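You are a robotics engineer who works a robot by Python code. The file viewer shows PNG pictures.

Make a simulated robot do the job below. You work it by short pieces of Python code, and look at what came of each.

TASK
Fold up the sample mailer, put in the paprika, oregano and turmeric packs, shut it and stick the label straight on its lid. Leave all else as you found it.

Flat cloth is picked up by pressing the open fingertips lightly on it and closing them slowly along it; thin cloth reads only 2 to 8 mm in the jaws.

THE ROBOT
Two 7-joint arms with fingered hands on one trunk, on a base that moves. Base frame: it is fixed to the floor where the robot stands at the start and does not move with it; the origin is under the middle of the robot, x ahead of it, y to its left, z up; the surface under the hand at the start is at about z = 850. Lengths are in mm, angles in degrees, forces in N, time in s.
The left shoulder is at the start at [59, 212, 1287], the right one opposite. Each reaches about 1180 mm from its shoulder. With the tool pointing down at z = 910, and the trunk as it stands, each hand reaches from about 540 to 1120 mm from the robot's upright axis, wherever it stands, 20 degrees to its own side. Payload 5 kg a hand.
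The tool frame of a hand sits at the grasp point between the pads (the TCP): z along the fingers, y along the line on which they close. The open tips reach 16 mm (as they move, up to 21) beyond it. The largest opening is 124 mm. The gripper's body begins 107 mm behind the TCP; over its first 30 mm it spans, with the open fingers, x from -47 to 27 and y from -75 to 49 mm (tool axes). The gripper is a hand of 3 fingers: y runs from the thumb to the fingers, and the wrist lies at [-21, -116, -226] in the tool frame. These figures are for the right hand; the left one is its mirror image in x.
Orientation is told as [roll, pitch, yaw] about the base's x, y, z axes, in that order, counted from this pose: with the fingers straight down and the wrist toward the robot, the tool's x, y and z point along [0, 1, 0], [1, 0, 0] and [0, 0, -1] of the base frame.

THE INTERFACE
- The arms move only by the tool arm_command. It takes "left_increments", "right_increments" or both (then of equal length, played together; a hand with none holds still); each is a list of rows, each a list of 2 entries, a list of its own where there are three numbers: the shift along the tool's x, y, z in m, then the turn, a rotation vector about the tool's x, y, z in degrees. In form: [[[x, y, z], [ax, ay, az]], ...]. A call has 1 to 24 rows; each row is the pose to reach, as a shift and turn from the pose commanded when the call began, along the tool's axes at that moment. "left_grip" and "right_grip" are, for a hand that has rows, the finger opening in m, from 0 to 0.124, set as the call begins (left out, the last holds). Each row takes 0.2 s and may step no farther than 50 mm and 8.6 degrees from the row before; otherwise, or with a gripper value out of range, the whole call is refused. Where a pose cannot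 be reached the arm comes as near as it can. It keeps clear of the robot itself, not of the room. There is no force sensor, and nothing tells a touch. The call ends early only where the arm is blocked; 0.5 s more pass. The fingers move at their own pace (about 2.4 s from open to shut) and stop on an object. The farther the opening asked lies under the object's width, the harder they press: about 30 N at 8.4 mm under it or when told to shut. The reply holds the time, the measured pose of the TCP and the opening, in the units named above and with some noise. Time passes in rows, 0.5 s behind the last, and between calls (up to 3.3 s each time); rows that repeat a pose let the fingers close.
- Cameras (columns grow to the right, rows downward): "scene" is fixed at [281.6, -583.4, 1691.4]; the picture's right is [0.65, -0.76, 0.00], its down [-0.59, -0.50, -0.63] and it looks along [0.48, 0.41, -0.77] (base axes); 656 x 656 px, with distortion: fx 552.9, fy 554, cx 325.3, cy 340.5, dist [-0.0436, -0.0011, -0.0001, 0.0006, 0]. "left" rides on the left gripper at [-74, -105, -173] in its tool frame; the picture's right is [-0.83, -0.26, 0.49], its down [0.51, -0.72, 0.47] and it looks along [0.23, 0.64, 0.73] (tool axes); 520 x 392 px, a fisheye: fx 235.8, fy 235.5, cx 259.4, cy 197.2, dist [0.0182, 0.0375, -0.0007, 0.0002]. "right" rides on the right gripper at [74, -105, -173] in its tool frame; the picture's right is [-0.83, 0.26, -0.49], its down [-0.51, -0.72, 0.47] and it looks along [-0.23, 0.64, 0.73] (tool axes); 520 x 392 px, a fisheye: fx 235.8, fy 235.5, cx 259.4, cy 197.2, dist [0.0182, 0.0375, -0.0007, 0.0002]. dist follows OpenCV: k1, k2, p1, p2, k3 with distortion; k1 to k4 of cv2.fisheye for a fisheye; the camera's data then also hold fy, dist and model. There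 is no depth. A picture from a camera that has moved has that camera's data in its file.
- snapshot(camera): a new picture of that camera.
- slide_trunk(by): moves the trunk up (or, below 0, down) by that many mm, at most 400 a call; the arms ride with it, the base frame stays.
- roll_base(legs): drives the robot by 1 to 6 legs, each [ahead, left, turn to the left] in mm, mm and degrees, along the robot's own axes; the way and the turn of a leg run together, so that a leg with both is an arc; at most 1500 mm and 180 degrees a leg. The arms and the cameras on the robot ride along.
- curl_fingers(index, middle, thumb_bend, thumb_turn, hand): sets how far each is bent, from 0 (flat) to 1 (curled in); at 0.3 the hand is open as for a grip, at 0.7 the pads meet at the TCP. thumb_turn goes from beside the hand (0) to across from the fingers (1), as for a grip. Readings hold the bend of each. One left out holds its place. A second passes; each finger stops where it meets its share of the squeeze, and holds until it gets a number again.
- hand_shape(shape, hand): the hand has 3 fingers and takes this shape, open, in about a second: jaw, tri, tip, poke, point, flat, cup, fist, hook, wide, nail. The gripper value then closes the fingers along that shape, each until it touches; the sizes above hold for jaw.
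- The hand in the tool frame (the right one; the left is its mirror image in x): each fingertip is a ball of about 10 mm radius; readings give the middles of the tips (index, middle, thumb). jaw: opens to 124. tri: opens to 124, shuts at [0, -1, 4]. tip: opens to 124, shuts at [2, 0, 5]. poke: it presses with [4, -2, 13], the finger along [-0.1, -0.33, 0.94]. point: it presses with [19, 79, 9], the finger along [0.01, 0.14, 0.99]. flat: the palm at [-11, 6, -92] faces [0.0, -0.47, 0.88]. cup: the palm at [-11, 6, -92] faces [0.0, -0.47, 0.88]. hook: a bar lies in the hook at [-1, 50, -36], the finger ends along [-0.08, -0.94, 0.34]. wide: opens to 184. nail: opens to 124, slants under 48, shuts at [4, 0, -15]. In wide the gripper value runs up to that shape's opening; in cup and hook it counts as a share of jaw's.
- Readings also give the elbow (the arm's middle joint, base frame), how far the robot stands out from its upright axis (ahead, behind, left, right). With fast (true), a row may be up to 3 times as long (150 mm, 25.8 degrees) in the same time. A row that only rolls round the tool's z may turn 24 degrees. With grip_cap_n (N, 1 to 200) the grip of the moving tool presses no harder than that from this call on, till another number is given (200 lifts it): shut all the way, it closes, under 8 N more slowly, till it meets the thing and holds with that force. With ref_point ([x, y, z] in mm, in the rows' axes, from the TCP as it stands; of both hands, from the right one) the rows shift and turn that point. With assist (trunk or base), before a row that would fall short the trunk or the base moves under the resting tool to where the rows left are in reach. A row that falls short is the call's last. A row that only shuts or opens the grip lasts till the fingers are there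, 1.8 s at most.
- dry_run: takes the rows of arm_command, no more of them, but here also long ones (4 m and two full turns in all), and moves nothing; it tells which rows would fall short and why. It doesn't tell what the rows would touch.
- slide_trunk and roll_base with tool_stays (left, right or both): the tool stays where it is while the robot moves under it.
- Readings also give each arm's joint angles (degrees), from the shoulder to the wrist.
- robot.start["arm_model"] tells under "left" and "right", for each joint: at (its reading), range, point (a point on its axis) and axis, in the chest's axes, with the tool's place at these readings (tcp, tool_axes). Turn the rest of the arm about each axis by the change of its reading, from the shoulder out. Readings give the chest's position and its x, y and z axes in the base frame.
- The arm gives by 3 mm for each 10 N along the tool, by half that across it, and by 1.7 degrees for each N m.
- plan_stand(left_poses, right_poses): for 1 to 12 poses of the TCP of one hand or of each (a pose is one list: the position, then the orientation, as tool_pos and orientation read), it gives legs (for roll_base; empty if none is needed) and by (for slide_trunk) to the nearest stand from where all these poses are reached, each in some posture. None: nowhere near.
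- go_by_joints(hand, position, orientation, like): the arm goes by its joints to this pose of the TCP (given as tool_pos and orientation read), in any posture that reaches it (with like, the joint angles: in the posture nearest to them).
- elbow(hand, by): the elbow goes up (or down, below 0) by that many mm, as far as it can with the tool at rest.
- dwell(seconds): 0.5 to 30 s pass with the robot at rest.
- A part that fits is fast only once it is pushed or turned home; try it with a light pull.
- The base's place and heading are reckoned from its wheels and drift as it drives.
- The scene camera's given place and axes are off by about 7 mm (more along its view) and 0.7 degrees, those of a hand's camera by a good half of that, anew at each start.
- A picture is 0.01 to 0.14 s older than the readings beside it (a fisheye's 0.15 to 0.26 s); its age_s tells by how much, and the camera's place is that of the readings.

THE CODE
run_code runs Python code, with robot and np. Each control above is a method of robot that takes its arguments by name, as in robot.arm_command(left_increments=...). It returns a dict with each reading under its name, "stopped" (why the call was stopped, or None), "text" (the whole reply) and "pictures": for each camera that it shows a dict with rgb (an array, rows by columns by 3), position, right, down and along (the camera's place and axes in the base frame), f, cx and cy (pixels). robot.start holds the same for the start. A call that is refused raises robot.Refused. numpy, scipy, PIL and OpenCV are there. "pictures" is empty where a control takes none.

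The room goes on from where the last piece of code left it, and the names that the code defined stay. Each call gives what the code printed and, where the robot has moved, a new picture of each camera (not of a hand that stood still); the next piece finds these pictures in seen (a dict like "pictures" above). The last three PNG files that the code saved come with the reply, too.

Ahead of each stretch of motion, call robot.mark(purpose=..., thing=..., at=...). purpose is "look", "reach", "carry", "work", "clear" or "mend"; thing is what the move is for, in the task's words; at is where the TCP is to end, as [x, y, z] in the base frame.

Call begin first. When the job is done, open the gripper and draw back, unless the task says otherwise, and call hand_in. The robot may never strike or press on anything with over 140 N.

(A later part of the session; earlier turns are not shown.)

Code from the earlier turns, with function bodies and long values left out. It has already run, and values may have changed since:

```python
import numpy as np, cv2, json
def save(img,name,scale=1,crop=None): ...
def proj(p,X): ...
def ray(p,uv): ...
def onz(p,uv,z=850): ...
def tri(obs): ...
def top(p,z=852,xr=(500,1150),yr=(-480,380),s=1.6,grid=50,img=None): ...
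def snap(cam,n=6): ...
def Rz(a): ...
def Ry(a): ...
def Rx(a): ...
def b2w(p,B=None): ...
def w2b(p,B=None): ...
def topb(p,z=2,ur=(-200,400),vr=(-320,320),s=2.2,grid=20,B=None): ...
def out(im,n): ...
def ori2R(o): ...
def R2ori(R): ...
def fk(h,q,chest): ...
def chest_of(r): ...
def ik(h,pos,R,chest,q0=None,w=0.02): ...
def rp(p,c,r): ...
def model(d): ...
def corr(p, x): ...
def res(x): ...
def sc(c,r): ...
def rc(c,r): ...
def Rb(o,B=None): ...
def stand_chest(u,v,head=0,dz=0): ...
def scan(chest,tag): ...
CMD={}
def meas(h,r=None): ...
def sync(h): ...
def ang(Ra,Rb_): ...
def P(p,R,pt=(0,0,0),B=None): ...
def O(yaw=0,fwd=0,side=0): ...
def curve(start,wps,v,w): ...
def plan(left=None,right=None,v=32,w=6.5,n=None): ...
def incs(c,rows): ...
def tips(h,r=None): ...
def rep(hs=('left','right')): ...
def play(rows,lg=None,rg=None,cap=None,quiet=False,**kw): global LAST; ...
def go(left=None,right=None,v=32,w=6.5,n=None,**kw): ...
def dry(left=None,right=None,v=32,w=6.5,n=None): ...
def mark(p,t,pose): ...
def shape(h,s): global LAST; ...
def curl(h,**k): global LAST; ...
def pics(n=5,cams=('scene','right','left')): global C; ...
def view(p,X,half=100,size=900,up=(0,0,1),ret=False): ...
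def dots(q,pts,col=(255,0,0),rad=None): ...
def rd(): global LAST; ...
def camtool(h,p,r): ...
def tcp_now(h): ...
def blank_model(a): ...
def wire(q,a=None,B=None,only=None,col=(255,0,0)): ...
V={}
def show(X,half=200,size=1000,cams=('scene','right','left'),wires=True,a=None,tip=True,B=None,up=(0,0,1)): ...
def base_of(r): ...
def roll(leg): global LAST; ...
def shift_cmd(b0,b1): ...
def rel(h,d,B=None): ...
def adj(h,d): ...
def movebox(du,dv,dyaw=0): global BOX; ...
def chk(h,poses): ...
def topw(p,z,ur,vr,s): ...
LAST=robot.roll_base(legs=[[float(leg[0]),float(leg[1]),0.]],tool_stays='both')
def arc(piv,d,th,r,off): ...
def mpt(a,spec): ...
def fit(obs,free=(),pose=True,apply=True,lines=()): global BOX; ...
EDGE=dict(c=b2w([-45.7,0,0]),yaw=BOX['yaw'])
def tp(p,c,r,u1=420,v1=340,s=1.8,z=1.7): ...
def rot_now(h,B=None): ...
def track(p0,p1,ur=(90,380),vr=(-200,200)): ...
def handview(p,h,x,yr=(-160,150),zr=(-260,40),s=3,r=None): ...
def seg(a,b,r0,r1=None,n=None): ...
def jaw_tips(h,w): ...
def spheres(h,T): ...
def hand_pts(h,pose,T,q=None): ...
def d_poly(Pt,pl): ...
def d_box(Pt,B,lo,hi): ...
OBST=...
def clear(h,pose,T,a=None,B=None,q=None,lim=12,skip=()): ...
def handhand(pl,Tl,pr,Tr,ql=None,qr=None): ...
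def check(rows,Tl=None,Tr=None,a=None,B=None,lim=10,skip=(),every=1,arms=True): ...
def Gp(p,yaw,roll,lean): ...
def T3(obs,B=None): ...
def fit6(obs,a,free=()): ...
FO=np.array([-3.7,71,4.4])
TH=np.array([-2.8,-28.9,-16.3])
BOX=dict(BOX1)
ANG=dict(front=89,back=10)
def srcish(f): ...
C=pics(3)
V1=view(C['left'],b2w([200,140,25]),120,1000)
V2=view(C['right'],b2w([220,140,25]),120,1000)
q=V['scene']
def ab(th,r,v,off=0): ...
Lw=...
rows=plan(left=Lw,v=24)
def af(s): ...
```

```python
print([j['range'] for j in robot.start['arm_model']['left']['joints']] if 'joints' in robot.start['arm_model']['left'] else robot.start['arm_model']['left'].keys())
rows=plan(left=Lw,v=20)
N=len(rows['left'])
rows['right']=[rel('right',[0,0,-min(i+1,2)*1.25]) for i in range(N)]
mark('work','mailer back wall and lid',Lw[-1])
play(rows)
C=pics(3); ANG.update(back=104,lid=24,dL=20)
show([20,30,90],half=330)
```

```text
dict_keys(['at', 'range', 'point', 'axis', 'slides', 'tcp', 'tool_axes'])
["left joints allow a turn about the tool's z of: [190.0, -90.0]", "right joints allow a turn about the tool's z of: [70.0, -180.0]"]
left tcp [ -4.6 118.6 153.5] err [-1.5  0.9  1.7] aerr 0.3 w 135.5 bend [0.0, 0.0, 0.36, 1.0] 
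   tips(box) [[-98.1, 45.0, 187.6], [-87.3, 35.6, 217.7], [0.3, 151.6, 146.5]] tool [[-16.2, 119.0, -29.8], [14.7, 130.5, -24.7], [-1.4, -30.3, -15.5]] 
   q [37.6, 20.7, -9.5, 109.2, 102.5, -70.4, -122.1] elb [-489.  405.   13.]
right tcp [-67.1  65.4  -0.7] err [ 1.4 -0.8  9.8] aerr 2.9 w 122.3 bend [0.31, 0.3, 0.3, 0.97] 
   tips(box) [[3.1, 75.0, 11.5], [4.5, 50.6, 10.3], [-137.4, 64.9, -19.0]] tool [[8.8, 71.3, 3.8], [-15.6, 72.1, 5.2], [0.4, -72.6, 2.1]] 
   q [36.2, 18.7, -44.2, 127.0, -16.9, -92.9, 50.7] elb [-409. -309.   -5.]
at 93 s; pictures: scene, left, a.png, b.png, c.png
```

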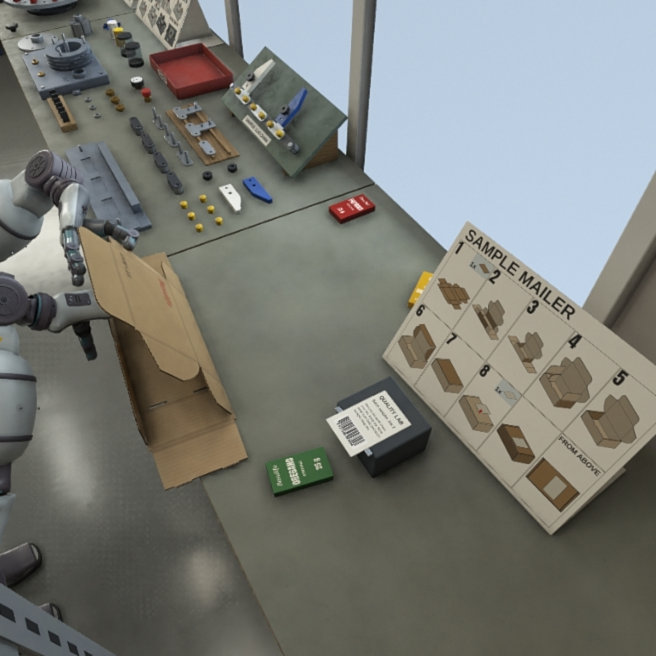

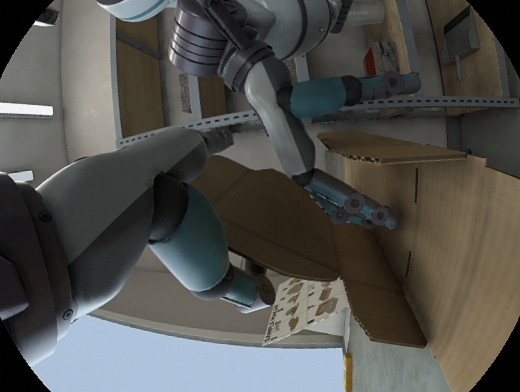

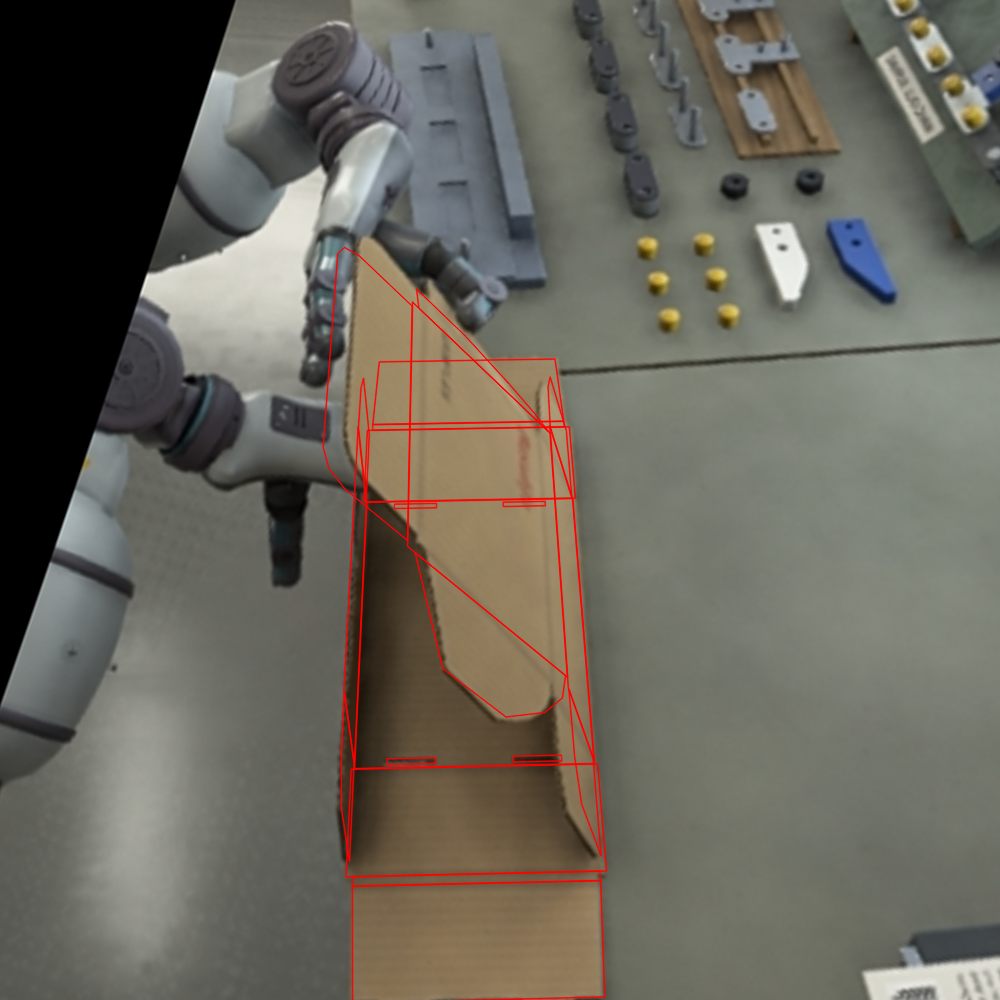

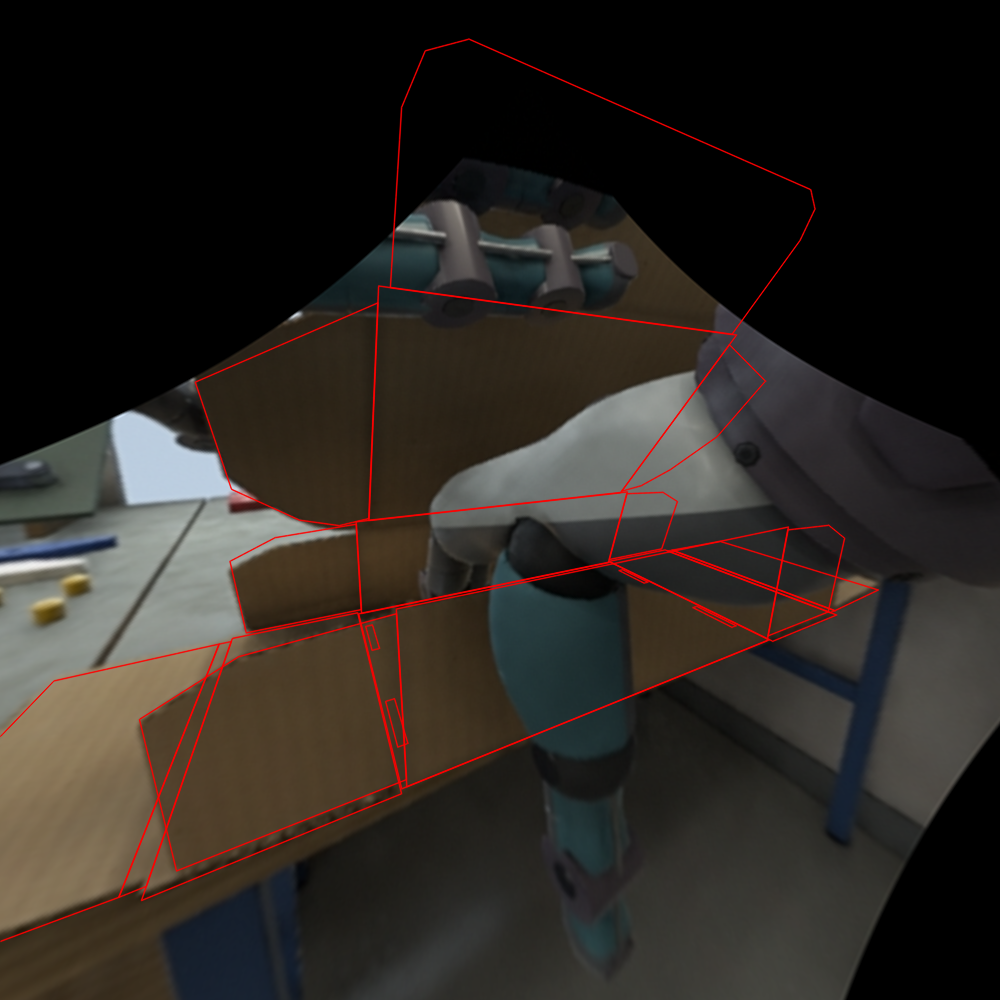

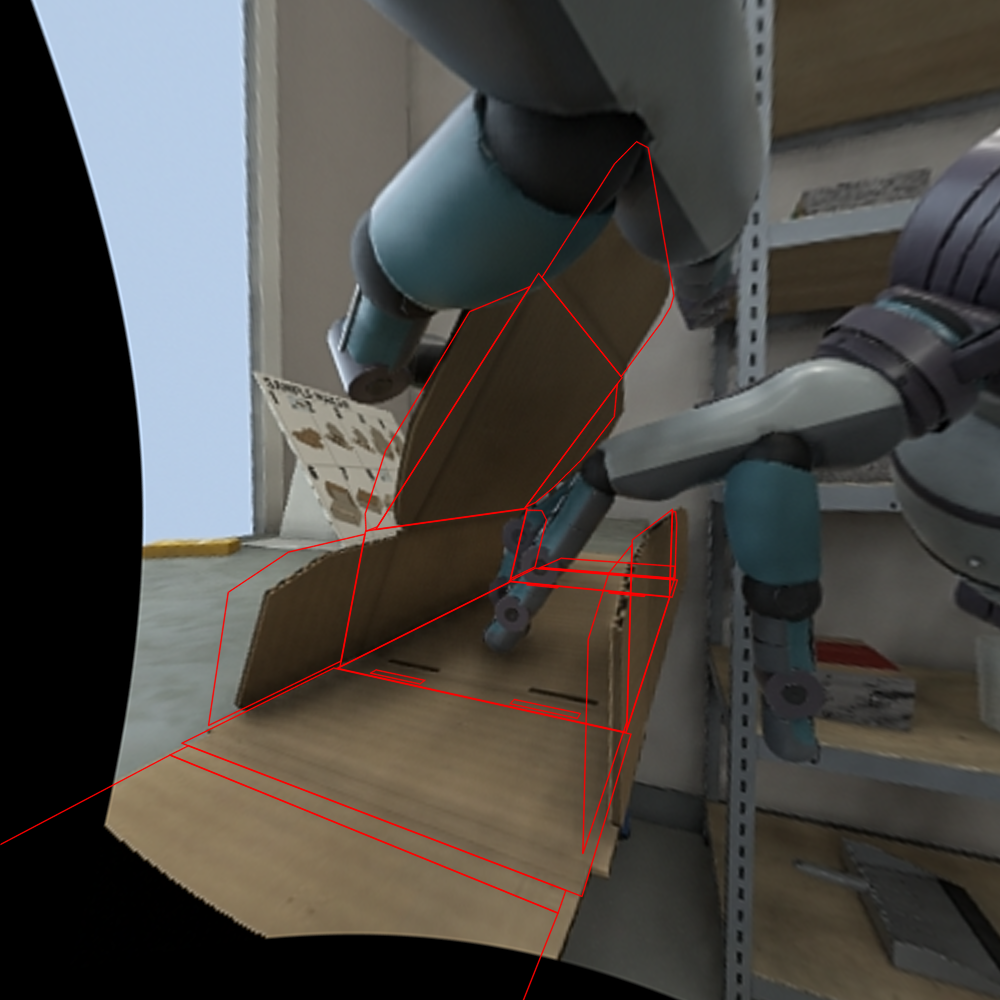

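```python
q=V['scene']
fit([(q,(443,670),('dR',4)),(q,(499,720),('dR',3)),(q,(567,812),('bR',2)),(q,(596,857),('bR',1)),(q,(347,877),('oR',78,78)) if False else (q,(606,870),('oR',1))],free=('back','lid'),pose=False)
print(ANG); print(robot.start['arm_model']['left']['range'],robot.start['arm_model']['right']['range']); print(OBST)
a=dict(ANG); a.update(back=132,lid=10,dL=15)
ft=w2b(CMD['right'][0]+CMD['right'][1]@FO); print(ft, R2ori(CMD['right'][1]))
Rn=rot_now('right')
pm=meas('right'); ftm=w2b(pm[0]+pm[1]@FO); Rm_=Rz(-BOX['yaw'])@pm[1]
for dl in (0,4,8):
    print(dl,clear('right',P(ftm,Ry(-dl)@Rm_,FO),LAST['right_fingertips'],a,lim=25))
print(LAST['right_fingertips'])
```

```text
move [-0. -0. -0.] {'back': np.float64(111.8), 'lid': np.float64(10.6)} res [3.3 2.5 3.3 2.5 0.3] []
{'front': 89, 'back': np.float64(111.80967076920291), 'lid': np.float64(10.605384787553435), 'dL': 20}
[[-66.0, 170.0], [-23.0, 147.0], [-147.0, 147.0], [2.0, 144.0], [-164.0, 164.0], [-115.0, 115.0], [-172.0, 172.0]] [[-66.0, 170.0], [-23.0, 147.0], [-147.0, 147.0], [2.0, 144.0], [-164.0, 164.0], [-115.0, 115.0], [-172.0, 172.0]]
{'table': ({'c': array([547.41334417,  86.24758156, 851.        ]), 'yaw': np.float64(-19.663034905760902)}, [0, -1500, -60], [640, 1500, -1]), 'dispenser': ({'c': array([731.04137786,  24.27200358, 851.        ]), 'yaw': np.float64(-16.713034905760903)}, [32, -434, 0], [146, -308, 72]), 'label': ({'c': array([731.04137786,  24.27200358, 851.        ]), 'yaw': np.float64(-16.713034905760903)}, [0, -412, 68], [40, -328, 74]), 'oregano': ({'c': array([731.04137786,  24.27200358, 851.        ]), 'yaw': np.float64(-16.713034905760903)}, [-122, -396, 0], [-8, -315, 18]), 'studs': ({'c': array([731.04137786,  24.27200358, 851.        ]), 'yaw': np.float64(-16.713034905760903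)}, [48, 284, 0], [125, 410, 17]), 'parts': ({'c': array([731.04137786,  24.27200358, 851.        ]), 'yaw': np.float64(-16.713034905760903)}, [150, 293, 0], [270, 420, 16]), 'plate': ({'c': array([731.04137786,  24.27200358, 851.        ]), 'yaw': np.float64(-16.713034905760903)}, [-142, 342, 0], [-30, 700, 30]), 'shelf': ({'c': array([590.44847801,  70.87008971, 851.        ]), 'yaw': np.float64(-19.663034905760902)}, [-1200, -1000, -850], [-199, -543, 1100])}
[ 2.21245357 63.5787986  -2.5       ] [  0.        -10.        -23.7151871]
0 [(-4, 'middle', 'lid'), (-2, 'middle_tip', 'base'), (-1, 'index_tip', 'base'), (-1, 'palm', 'lid'), (1, 'middle_tip', 'table'), (3, 'index', 'lid'), (3, 'index_tip', 'table'), (7, 'middle', 'base'), (8, 'index', 'base'), (11, 'index', 'table'), (11, 'middle', 'table'), (11, 'palm', 'front'), (13, 'palm', 'tuck'), (14, 'wrist', 'tuck'), (17, 'palm', 'dL'), (18, 'middle', 'back'), (20, 'index', 'front'), (21, 'index', 'back'), (21, 'index', 'dL')]
4 [(-2, 'middle_tip', 'base'), (-1, 'index_tip', 'base'), (1, 'middle_tip', 'table'), (3, 'index_tip', 'table'), (3, 'middle', 'lid'), (5, 'palm', 'front'), (7, 'middle', 'base'), (7, 'palm', 'lid'), (8, 'index', 'base'), (9, 'index', 'lid'), (11, 'index', 'table'), (11, 'middle', 'table'), (13, 'index', 'front'), (19, 'middle', 'front'), (21, 'middle', 'back'), (21, 'palm', 'dL'), (23, 'index', 'back'), (23, 'palm', 'tuck'), (25, 'index', 'dL')]
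8 [(-2, 'middle_tip', 'base'), (-1, 'index_tip', 'base'), (-1, 'palm', 'front'), (2, 'middle_tip', 'table'), (3, 'index_tip', 'table'), (6, 'index', 'front'), (7, 'middle', 'base'), (8, 'index', 'base'), (10, 'middle', 'lid'), (11, 'index', 'table'), (11, 'middle', 'table'), (12, 'middle', 'front'), (14, 'palm', 'lid'), (16, 'index', 'lid'), (23, 'middle', 'back'), (24, 'palm', 'fL')]
[[8.8, 71.3, 3.8], [-15.6, 72.1, 5.2], [0.4, -72.6, 2.1]]
at 93 s; pictures: none, as the robot has not moved
```

```python
def onp(a,panel,x,y,off=0):
    blank_model(a); F=blank_model.F[panel]; return F[0]+x*F[1]+y*F[2]-off*F[3]
a0=dict(ANG); blank_model(a0); F=blank_model.F['dL']; t=w2b(tips('left')[2])-F[0]; print('thumb in dL frame',[round(t@F[i],1) for i in (1,2,3)])
Rend=P(ft+[0,0,0],Ry(-5)@Rn,FO); RendM=P(ftm,Ry(-5)@Rm_,FO)
qr,_=ik('right',*RendM,chest_of(LAST),np.array(LAST['right_joint angles'])); print(qr.round())
tend=onp(a,'dL',42,-88,11); print(tend)
Tl=LAST['left_fingertips']; ql0=np.array(LAST['left_joint angles'])
res=[]
for L in (50,58,65,72):
  for ph in (35,45,55,65,75):
    for yw in (-95,-85,-75):
        p=P(tend,Ry(-ph)@O(yw,L),TH)
        ql,e=ik('left',*p,chest_of(LAST),ql0)
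        c=[x for x in clear('left',p,Tl,a,q=ql,lim=40) if not(x[1].startswith('thumb') and x[2]=='dL')]
        hh=handhand(p,Tl,RendM,LAST['right_fingertips'],ql,qr)
        res.append((min(c[0][0] if c else 40,hh[0]),L,ph,yw,round(e),c[:2],hh,ql.round().tolist()))
for r_ in sorted(res,key=lambda r:-r[0])[:10]: print(r_)
```

```text
thumb in dL frame [np.float64(40.1), np.float64(-87.3), np.float64(-14.3)]
[ 35.  20. -46. 127. -22. -88.  53.]
[-45.21971211 152.4158942  112.63007215]
(27, 72, 35, -95, 0, [(27, 'index_tip', 'tuck'), (31, 'cam', 'plate')], (52, 'thumb_tip', 'palm'), [46.0, 19.0, -14.0, 88.0, 129.0, -96.0, -108.0])
(25, 58, 35, -75, 0, [(25, 'index', 'tuck'), (31, 'index_tip', 'tuck')], (53, 'thumb_tip', 'palm'), [34.0, 19.0, -7.0, 103.0, 119.0, -73.0, -106.0])
(22, 65, 35, -85, 0, [(22, 'index_tip', 'tuck'), (23, 'index', 'tuck')], (52, 'thumb_tip', 'palm'), [40.0, 20.0, -10.0, 96.0, 125.0, -85.0, -108.0])
(21, 50, 35, -75, 0, [(21, 'index', 'tuck'), (33, 'index_tip', 'tuck')], (53, 'thumb_tip', 'palm'), [33.0, 21.0, -8.0, 108.0, 112.0, -68.0, -101.0])
(21, 65, 35, -75, 0, [(21, 'wrist', 'plate'), (29, 'index', 'tuck')], (53, 'thumb_tip', 'palm'), [34.0, 17.0, -6.0, 99.0, 125.0, -78.0, -110.0])
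(19, 58, 35, -85, 0, [(19, 'index', 'tuck'), (20, 'index_tip', 'tuck')], (53, 'thumb_tip', 'palm'), [39.0, 22.0, -11.0, 100.0, 119.0, -80.0, -105.0])
(18, 72, 45, -95, 0, [(18, 'index_tip', 'tuck'), (19, 'cam', 'plate')], (51, 'index_tip', 'wrist'), [46.0, 19.0, -13.0, 89.0, 127.0, -98.0, -116.0])
(16, 65, 35, -95, 0, [(16, 'index_tip', 'tuck'), (19, 'index', 'tuck')], (52, 'thumb_tip', 'palm'), [45.0, 21.0, -14.0, 93.0, 124.0, -91.0, -106.0])
(15, 50, 35, -85, 0, [(15, 'index', 'tuck'), (18, 'index_tip', 'tuck')], (53, 'thumb_tip', 'palm'), [38.0, 24.0, -12.0, 105.0, 112.0, -75.0, -100.0])
(13, 72, 45, -85, 0, [(13, 'wrist', 'plate'), (16, 'index_tip', 'tuck')], (52, 'thumb_tip', 'palm'), [41.0, 17.0, -9.0, 91.0, 129.0, -93.0, -119.0])
at 93 s; pictures: none, as the robot has not moved
```

```python
def aat(b): 
    a=dict(ANG); a.update(back=b,lid=10.5,dL=18); return a
def tat(b): return onp(aat(b),'dL',42,-87,13)
print(tat(111.8), w2b(CMD['left'][0]+CMD['left'][1]@TH))
Lw=[P(tat(b),Ry(-ph)@O(yw,L),TH) for b,ph,yw,L in [(114,60,-88,56),(118,52,-92,72),(125,45,-93,75),(133,41,-93,74)]]
chk('left',Lw)
rows=plan(left=Lw,v=14,w=6); N=len(rows['left'])
rows['right']=[P(ft,Ry(-5*min((i+1)/6,1))@Rn,FO) for i in range(N)]
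bs=[]
for p in rows['left']:
    t=w2b(p[0]+p[1]@TH); bs.append(min(np.arange(105,140,.5),key=lambda b:np.linalg.norm(tat(b)-t)))
print(bs)
check(rows,a=lambda s:aat(bs[int(round(s*(N-1)))]),lim=14,skip=('base',))
```

```text
[  0.28479359 152.96159461 146.18111841] [-5.55635787e-02  1.50000724e+02  1.44037510e+02]
left e0 [  43.   20.  -10.   99.  116.  -85. -125.] elb [-450.  402.   24.] wr [-36. 376. 180.] cam [-64. 322.  90.]
left e0 [  49.   18.  -13.   87.  127.  -98. -122.] elb [-409.  394.   39.] wr [ 19. 378. 151.] cam [-35. 327.  72.]
left e0 [  47.   18.  -14.   86.  130.  -99. -117.] elb [-417.  394.   35.] wr [ 16. 376. 129.] cam [-51. 326.  59.]
left e0 [  45.   19.  -14.   88.  130.  -97. -115.] elb [-437.  398.   28.] wr [ -3. 376. 113.] cam [-73. 327.  47.]
[np.float64(112.5), np.float64(113.0), np.float64(114.0), np.float64(115.0), np.float64(116.5), np.float64(118.5), np.float64(124.0), np.float64(129.0), np.float64(133.0)]
0  l:[(3, 'thumb_tip', 'dL'), (6, 'thumb', 'dL')] r:[(-12, 'middle_tip', 'table'), (-11, 'index_tip', 'table'), (-2, 'index', 'table'), (-2, 'middle', 'table')]
1  l:[(3, 'thumb_tip', 'dL'), (6, 'thumb', 'dL')] r:[(-12, 'middle_tip', 'table'), (-11, 'index_tip', 'table'), (-2, 'index', 'table'), (-2, 'middle', 'table')]
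2  l:[(4, 'thumb_tip', 'dL'), (7, 'thumb', 'dL')] r:[(-12, 'middle_tip', 'table'), (-11, 'index_tip', 'table'), (-2, 'index', 'table'), (-2, 'middle', 'table')]
3  l:[(3, 'thumb_tip', 'dL'), (7, 'thumb', 'dL')] r:[(-12, 'middle_tip', 'table'), (-11, 'index_tip', 'table'), (-2, 'index', 'table'), (-2, 'middle', 'table')]
4  l:[(4, 'thumb_tip', 'dL'), (7, 'thumb', 'dL')] r:[(-12, 'middle_tip', 'table'), (-11, 'index_tip', 'table'), (-4, 'palm', 'front'), (-2, 'index', 'table')]
5  l:[(4, 'thumb_tip', 'dL'), (7, 'thumb', 'dL'), (14, 'cam', 'plate')] r:[(-12, 'middle_tip', 'table'), (-11, 'index_tip', 'table'), (-5, 'palm', 'front'), (-2, 'index', 'table')]
6  l:[(3, 'thumb_tip', 'dL'), (5, 'thumb', 'dL'), (8, 'cam', 'plate')] r:[(-12, 'middle_tip', 'table'), (-11, 'index_tip', 'table'), (-5, 'palm', 'front'), (-2, 'index', 'table')]
7  l:[(3, 'thumb_tip', 'dL'), (4, 'thumb', 'dL'), (13, 'cam', 'plate')] r:[(-12, 'middle_tip', 'table'), (-11, 'index_tip', 'table'), (-5, 'palm', 'front'), (-2, 'index', 'table')]
8  l:[(2, 'thumb_tip', 'dL'), (3, 'thumb', 'dL')] r:[(-12, 'middle_tip', 'table'), (-11, 'index_tip', 'table'), (-5, 'palm', 'front'), (-2, 'index', 'table')]
9 rows checked; q end {'left': [45.0, 20.0, -14.0, 88.0, 131.0, -97.0, -115.0], 'right': [35.0, 20.0, -45.0, 126.0, -20.0, -89.0, 52.0]}
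at 93 s; pictures: none, as the robot has not moved
```

```python
def tat(b): return onp(aat(b),'dL',42,-92,12)
Lw=[P(tat(b),Ry(-ph)@O(yw,L),TH) for b,ph,yw,L in [(113.5,60,-88,56),(116,52,-92,71),(123,40,-92,72),(133,35,-90,67)]]
rows=plan(left=Lw,v=12,w=5.5); N=len(rows['left'])
bs=[]
for p in rows['left']:
    t=w2b(p[0]+p[1]@TH); bs.append(min(np.arange(105,140,.5),key=lambda b:np.linalg.norm(tat(b)-t)))
print(np.array(bs))
check(rows,a=lambda s:aat(bs[int(round(s*(N-1)))]),lim=22,skip=('base','dL'))
```

```text
[112.5 112.5 113.5 114.  115.  115.5 118.  121.5 125.  129.  133. ]
8  l:[(18, 'index_tip', 'tuck')]
9  l:[(17, 'index_tip', 'tuck'), (22, 'index', 'tuck')]
11 rows checked; q end {'left': [42.0, 22.0, -13.0, 94.0, 127.0, -88.0, -108.0]}
at 93 s; pictures: none, as the robot has not moved
```

```python
rows['right']=[P(ft,Ry(-5*min((i+1)/6,1))@Rn,FO) for i in range(N)]
mark('work','mailer back wall and lid',Lw[-1])
play(rows)
C=pics(3); ANG.update(back=132,lid=10.5,dL=18)
show([0,0,70],half=300)
```

```text
["left joints allow a turn about the tool's z of: [80.0, -100.0]", "right joints allow a turn about the tool's z of: [70.0, -210.0]"]
left tcp [-62.5 125.8 131.2] err [-1.6 -0.6  1.8] aerr 0.3 w 134.5 bend [0.0, 0.0, 0.37, 1.0] 
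   tips(box) [[-145.5, 106.8, 221.0], [-125.2, 97.4, 245.8], [-52.6, 152.3, 112.9]] tool [[-16.2, 119.0, -29.8], [14.7, 130.5, -24.7], [-2.5, -29.4, -16.3]] 
   q [42.0, 22.0, -13.6, 94.1, 127.5, -87.9, -108.4] elb [-460.  412.   26.]
right tcp [-67.2  65.3  -5.9] err [ 0.4 -1.  10.7] aerr 2.9 w 122.4 bend [0.3, 0.3, 0.3, 0.97] 
   tips(box) [[1.7, 75.0, 12.3], [3.2, 50.6, 11.4], [-135.6, 64.7, -30.2]] tool [[8.8, 71.3, 3.8], [-15.6, 72.1, 5.2], [0.4, -72.6, 2.1]] 
   q [34.4, 19.9, -46.3, 126.8, -22.9, -88.5, 53.0] elb [-425. -322.   -9.]
at 95 s; pictures: scene, right, left, a.png, b.png, c.png
```

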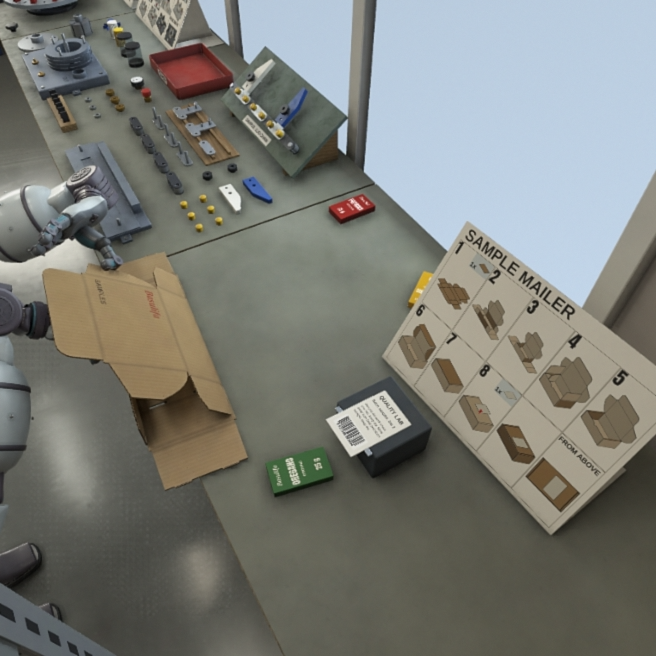

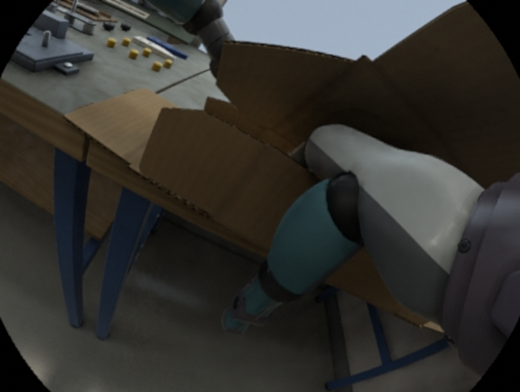

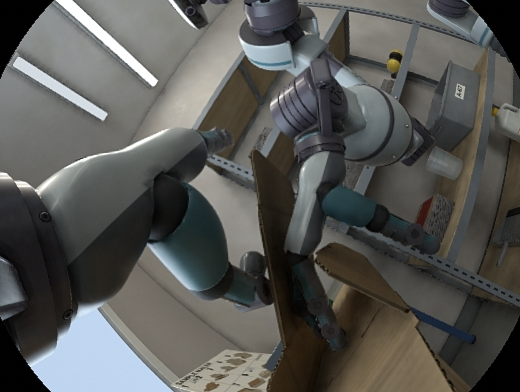

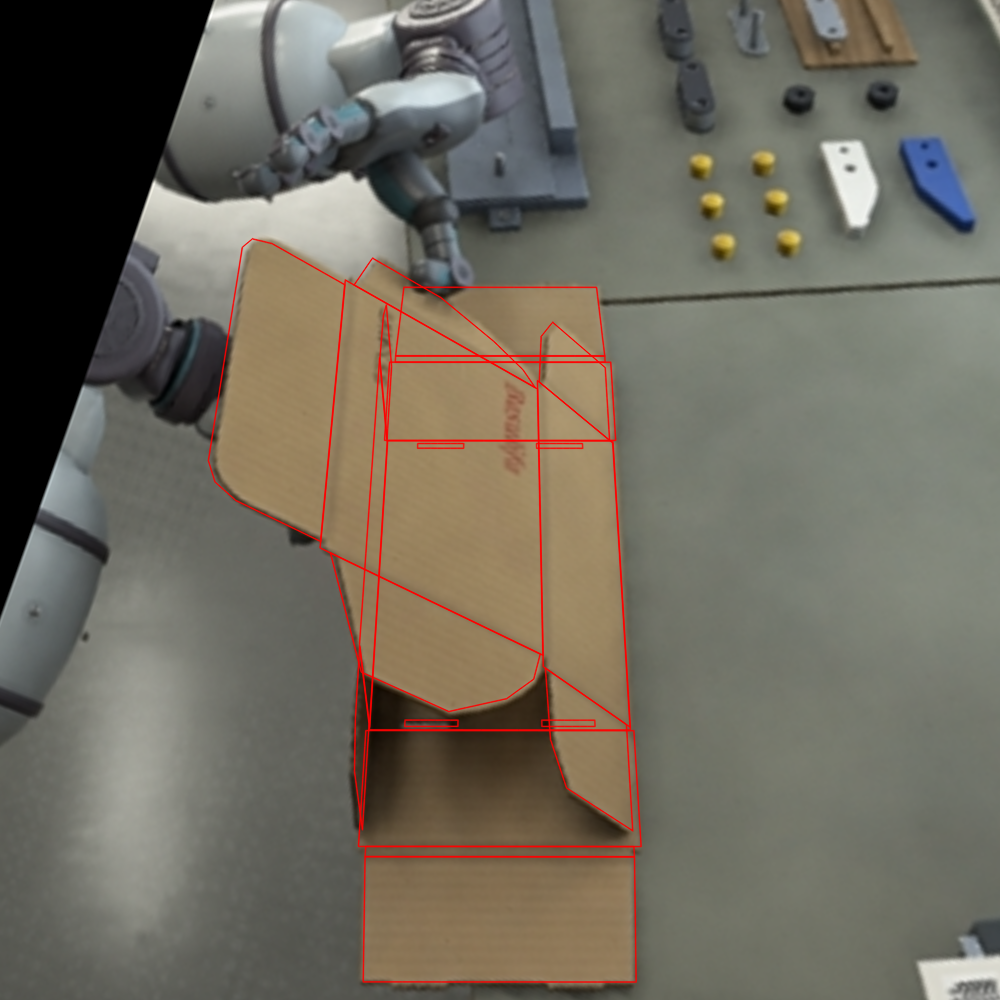

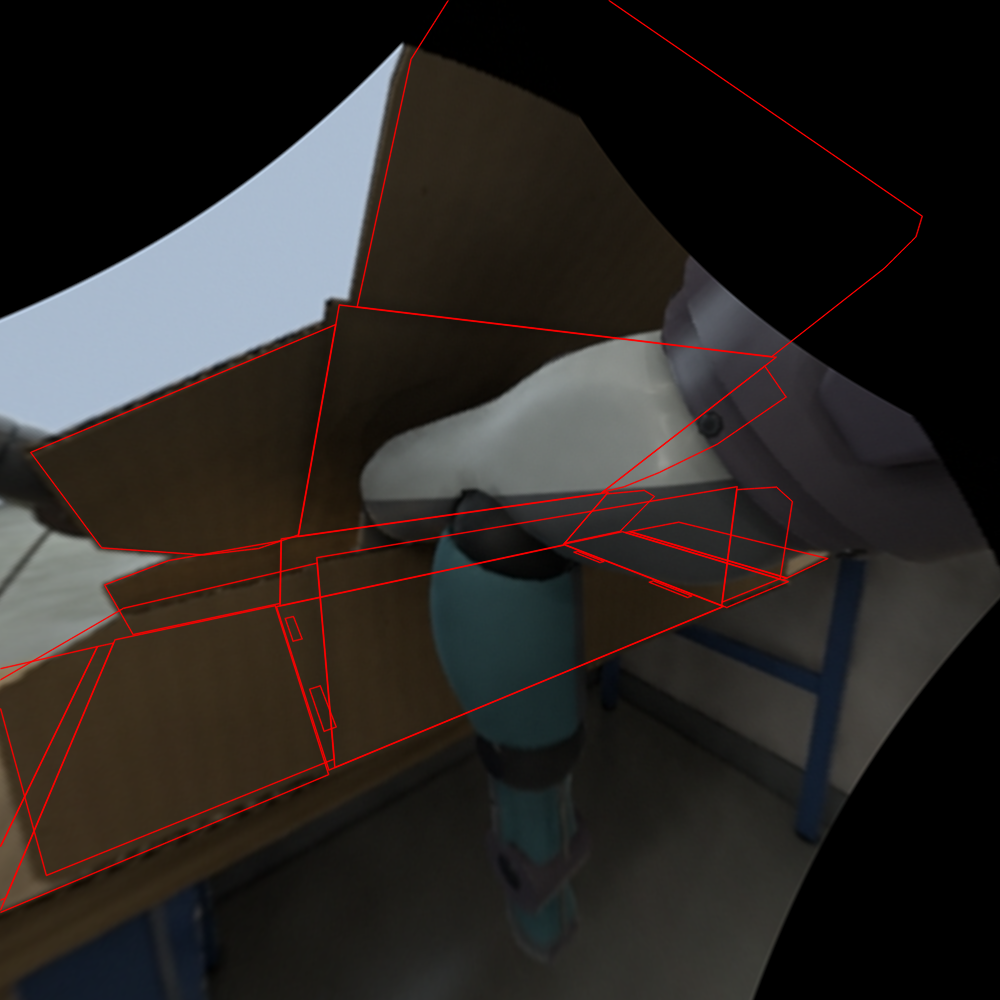

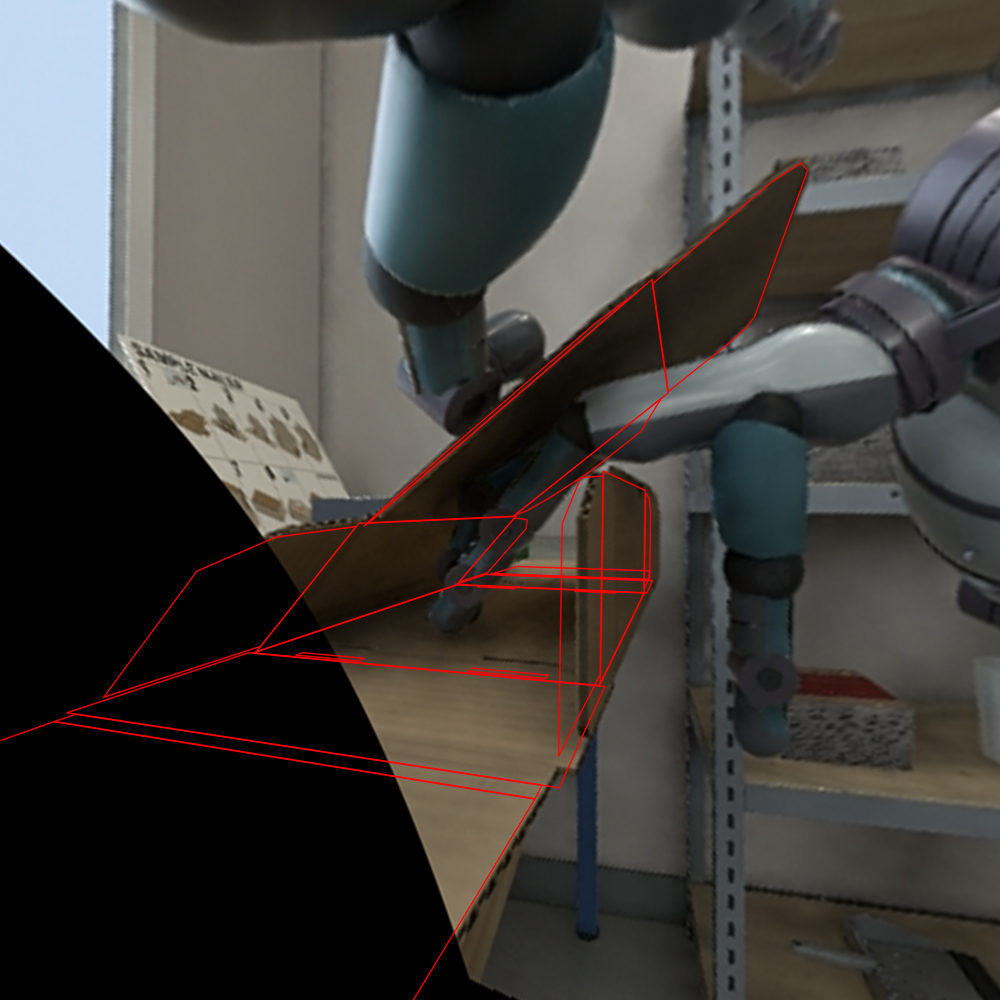

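```python
def aat(b):
    k=np.clip((b-89)/42,0,1); a=dict(ANG); a.update(back=b,lid=10.5*k,dL=18*k); return a
Lw=[P(onp(aat(b),'dL',x,-92,of),Ry(-ph)@O(yw,L),TH) for b,x,of,ph,yw,L in [(115,42,12,18,-90,62),(97,43,12,0,-88,55),(89,50,16,-6,-85,50)]]
Lw+=[P([92,205,168],Ry(4)@O(-78,45),TH)]
rows=plan(left=Lw,v=26,w=7); N=len(rows['left'])
def bof(p):
    t=w2b(p[0]+p[1]@TH); return min(np.arange(89,140,.5),key=lambda b:np.linalg.norm(onp(aat(b),'dL',42,-92,12)-t))
bs=[bof(p) for p in rows['left']]; print(np.array(bs))
check(rows,a=lambda s:aat(bs[int(round(s*(N-1)))]),lim=18,skip=('base','dL'))
print('table edge in box', [w2b(b2w([0,v,0],EDGE)).round() for v in (-280,-150,0,150,280)])
Rhold=O(0,12)
for p in [P([5,-25,11],Rhold,FO),P([5,-25,11],O(-8,12),FO),P([5,-25,11],O(8,12),FO)]: chk('right',[p]); 
chk('left',[P([0,230,130],O(0,0,-45)),P([0,160,40],O(0,0,-45)),P([0,90,40],O(0,0,-45))])
rows1=rows
```

```text
[127.  121.  114.5 108.  100.5  93.5  89.   89.   89. ]
1  l:[(17, 'index_tip', 'tuck')]
2  l:[(13, 'index_tip', 'tuck'), (15, 'index', 'tuck')]
3  l:[(11, 'index_tip', 'tuck'), (12, 'index', 'tuck')]
4  l:[(7, 'index', 'tuck'), (7, 'index_tip', 'tuck')]
5  l:[(3, 'index', 'tuck'), (4, 'index_tip', 'tuck')]
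6  l:[(8, 'index', 'tuck'), (10, 'index_tip', 'tuck')]
7  l:[(15, 'index', 'tuck')]
8  l:[(15, 'index_tip', 'tuck'), (17, 'index', 'tuck')]
9 rows checked; q end {'left': [64.0, 28.0, -26.0, 81.0, 114.0, -72.0, -62.0]}
table edge in box [array([ -16., -279.,    0.]), array([ -27., -150.,    0.]), array([-40.,  -0.,   0.]), array([-53., 149.,   0.]), array([-64., 279.,   0.])]
right e0 [ 32.  28. -37. 132.  -9. -90.  51.] elb [-433. -388.   13.] wr [-226.  -43.  197.] cam [-204.   53.  151.]
right e0 [ 33.  23. -38. 131. -17. -96.  53.] elb [-433. -346.   -4.] wr [-226.  -10.  197.] cam [-191.   82.  151.]
right e0 [ 32.  34. -36. 133.  -2. -83.  48.] elb [-429. -431.   36.] wr [-221.  -75.  197.] cam [-212.   24.  151.]
left e0 [ 41.   6.  10. 114.  50. -95.  20.] elb [-445.  305.   -5.] wr [-116.  405.  274.] cam [-105.  300.  303.]
left e0 [ 34.   2.   4. 112.  44. -85.  15.] elb [-496.  253.  -28.] wr [-116.  335.  184.] cam [-105.  230.  213.]
left e0 [ 32.  -3.  -1. 114.  37. -83.  18.] elb [-500.  213.  -30.] wr [-116.  265.  184.] cam [-105.  160.  213.]
at 95 s; pictures: none, as the robot has not moved
```

```python
Lw=[P(onp(aat(b),'dL',x,-92,of),Ry(-ph)@O(yw,L),TH) for b,x,of,ph,yw,L in [(115,44,12,15,-90,68),(97,46,12,-4,-88,68),(89,54,16,-10,-85,62)]]
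Lw+=[P([92,215,168],Ry(6)@O(-75,50),TH)]
rows=plan(left=Lw,v=26,w=7); N=len(rows['left'])
bs=[bof(p) for p in rows['left']]
check(rows,a=lambda s:aat(bs[int(round(s*(N-1)))]),lim=18,skip=('base','dL'))
mark('clear','mailer back wall and lid',Lw[-1])
play(rows)
C=pics(3); ANG.update(back=89,lid=0,dL=0)
show([30,0,110],half=330)
```

```text
6  l:[(16, 'index_tip', 'tuck')]
10 rows checked; q end {'left': [62.0, 30.0, -25.0, 82.0, 118.0, -68.0, -63.0]}
["left joints allow a turn about the tool's z of: [120.0, -210.0]"]
left tcp [103.8 185.9 178.6] err [-0.1  0.2  0.1] aerr 0.1 w 134.4 bend [0.0, 0.0, 0.37, 1.0] 
   tips(box) [[113.7, 130.1, 288.6], [146.9, 127.2, 290.7], [91.6, 215.5, 167.7]] tool [[-16.2, 119.0, -29.8], [14.7, 130.5, -24.7], [-3.0, -29.5, -16.3]] 
   q [62.1, 29.9, -25.5, 81.6, 118.2, -68.1, -62.8] elb [-358.  485.  128.]
at 98 s; pictures: scene, left, a.png, b.png, c.png
```

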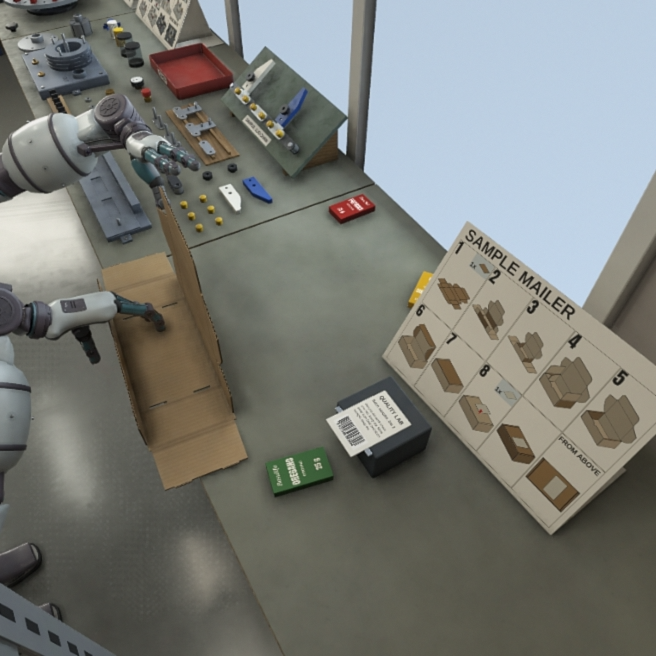

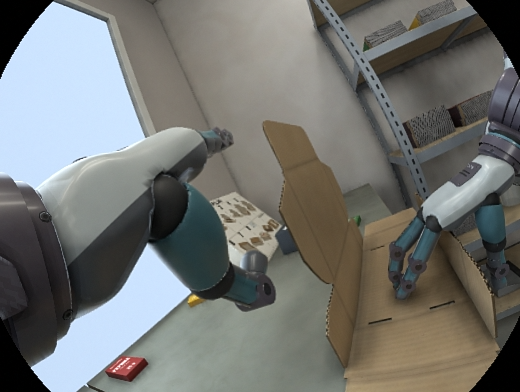

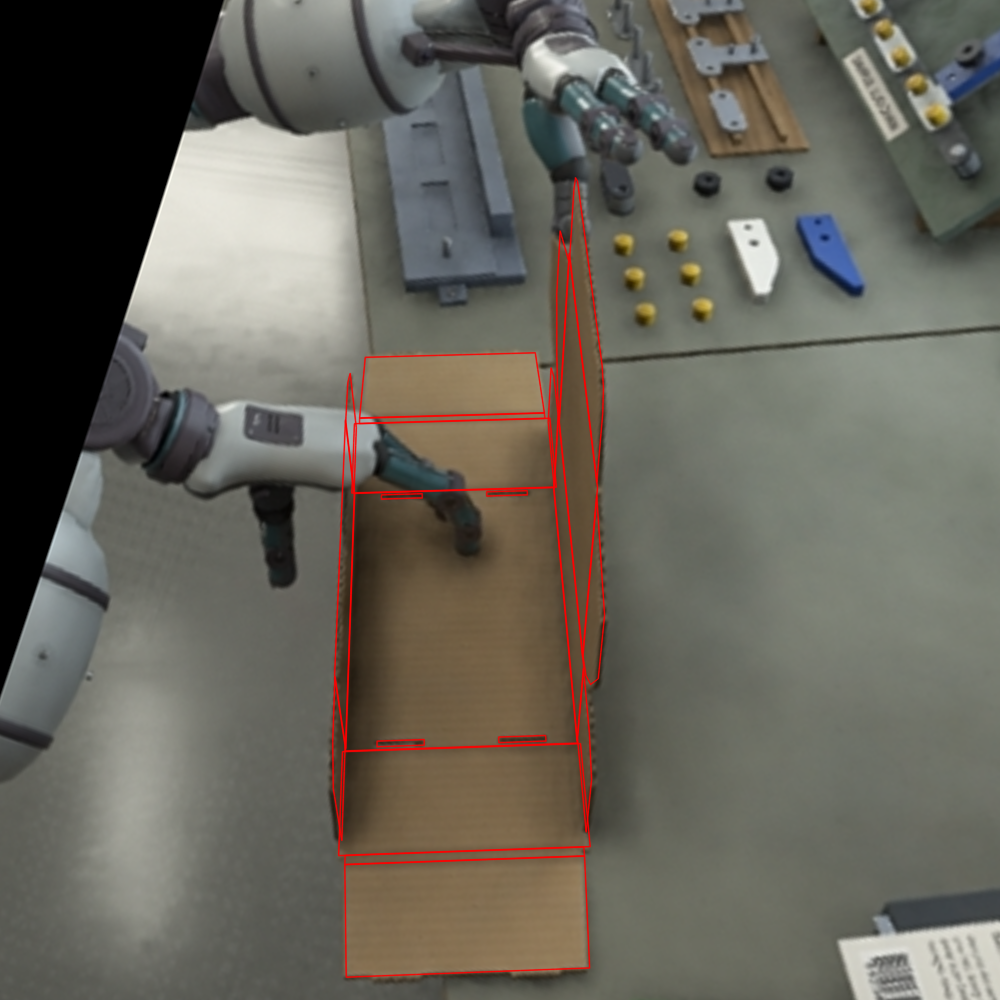

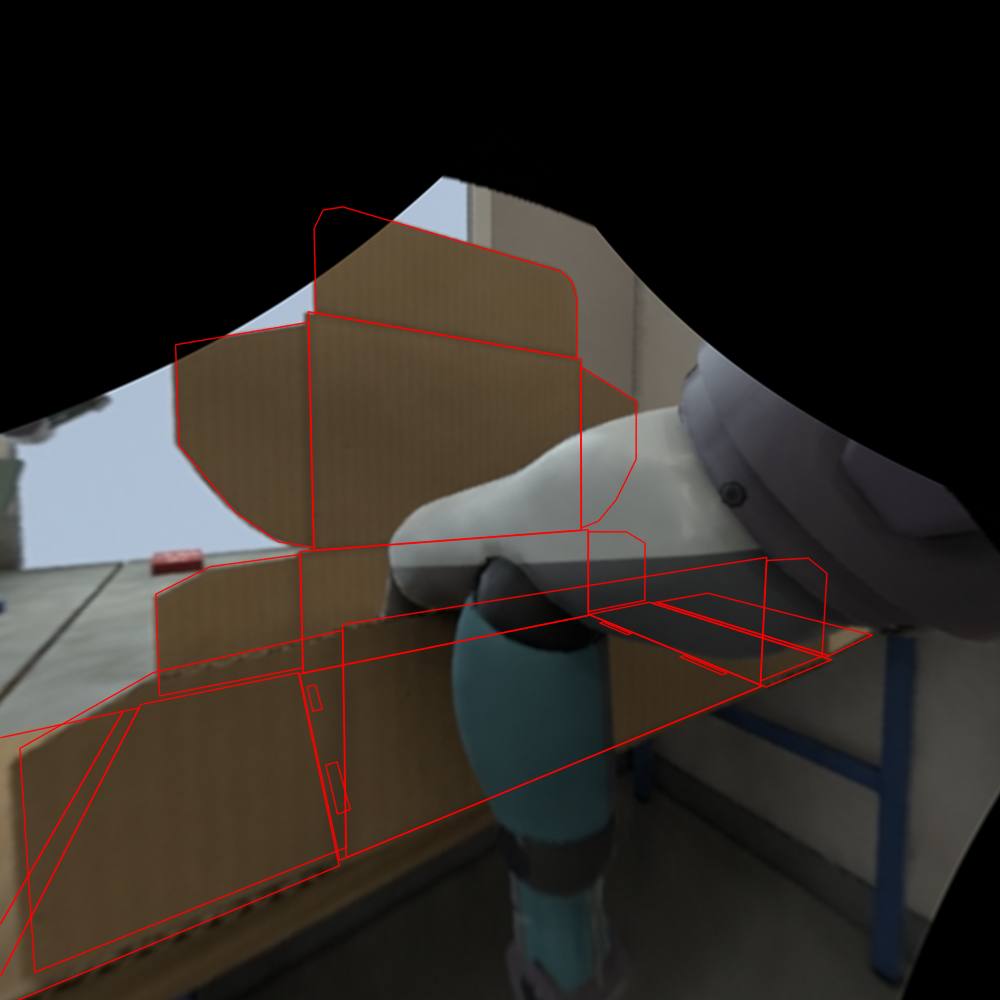

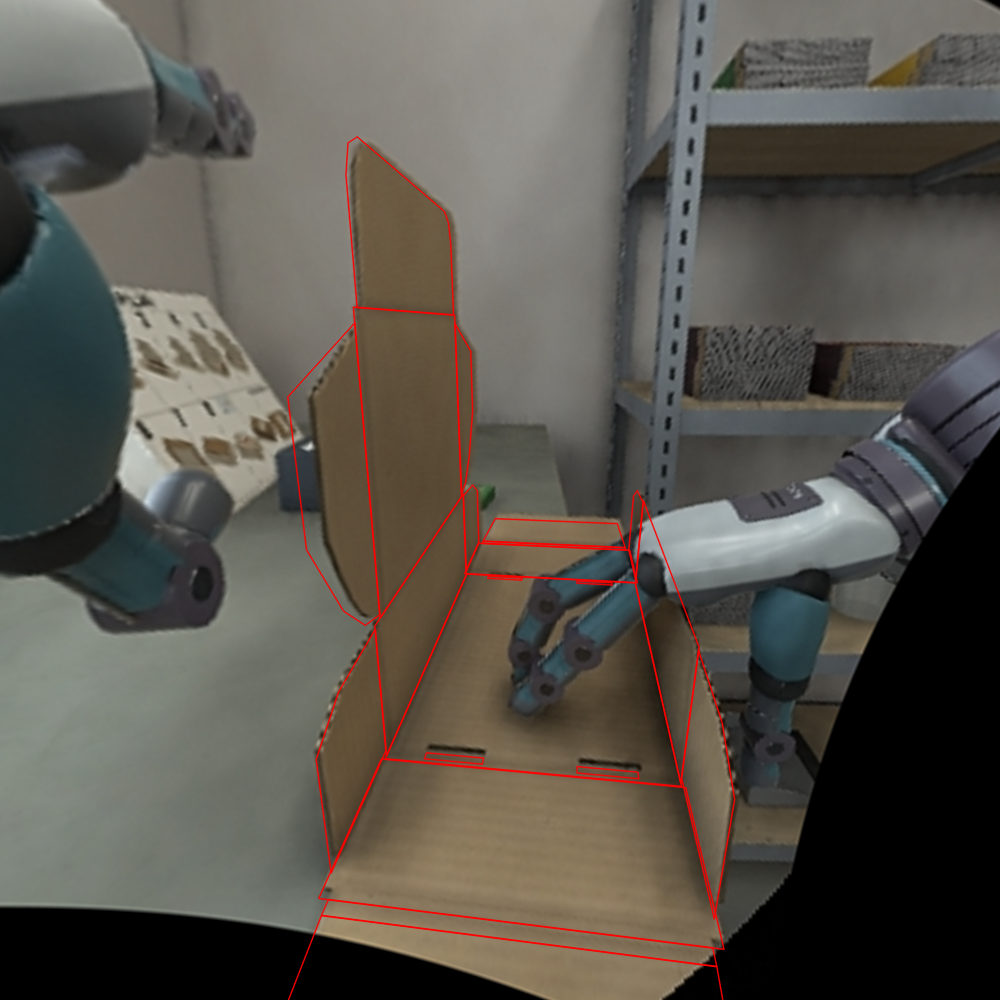

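```python
C=pics(8)
show([76,140,150],half=110,cams=('scene','right','left'),wires=False)
for k in ('scene','left','right'):
    print(k,{str(sp):proj(V[k],b2w(mpt(ANG,sp))).round().tolist() for sp in [('dL',3),('dL',4),('dL',5),('dL',0),('lid',0),('lid',1),('bL',1),('bL',2),('back',1)]})
print(w2b(C['left']['position']),w2b(C['scene']['position']))
```

```text
scene {"('dL', 3)": [496.0, 425.0], "('dL', 4)": [501.0, 227.0], "('dL', 5)": [531.0, 321.0], "('dL', 0)": [518.0, 828.0], "('lid', 0)": [518.0, 834.0], "('lid', 1)": [532.0, 296.0], "('bL', 1)": [482.0, 838.0], "('bL', 2)": [486.0, 662.0], "('back', 1)": [514.0, 811.0]}
left {"('dL', 3)": [416.0, 584.0], "('dL', 4)": [405.0, 298.0], "('dL', 5)": [536.0, 161.0], "('dL', 0)": [540.0, 722.0], "('lid', 0)": [540.0, 729.0], "('lid', 1)": [536.0, 131.0], "('bL', 1)": [413.0, 1197.0], "('bL', 2)": [403.0, 979.0], "('back', 1)": [529.0, 743.0]}
right {"('dL', 3)": [335.0, 534.0], "('dL', 4)": [338.0, 291.0], "('dL', 5)": [636.0, 188.0], "('dL', 0)": [643.0, 820.0], "('lid', 0)": [643.0, 829.0], "('lid', 1)": [636.0, 160.0], "('bL', 1)": [267.0, 1187.0], "('bL', 2)": [272.0, 911.0], "('back', 1)": [606.0, 829.0]}
[-15.84913889 361.31480061 220.71026395] [ 4.34658259e-01 -7.21675732e+02  8.41312212e+02]
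at 98 s; pictures: a.png, b.png, c.png
```

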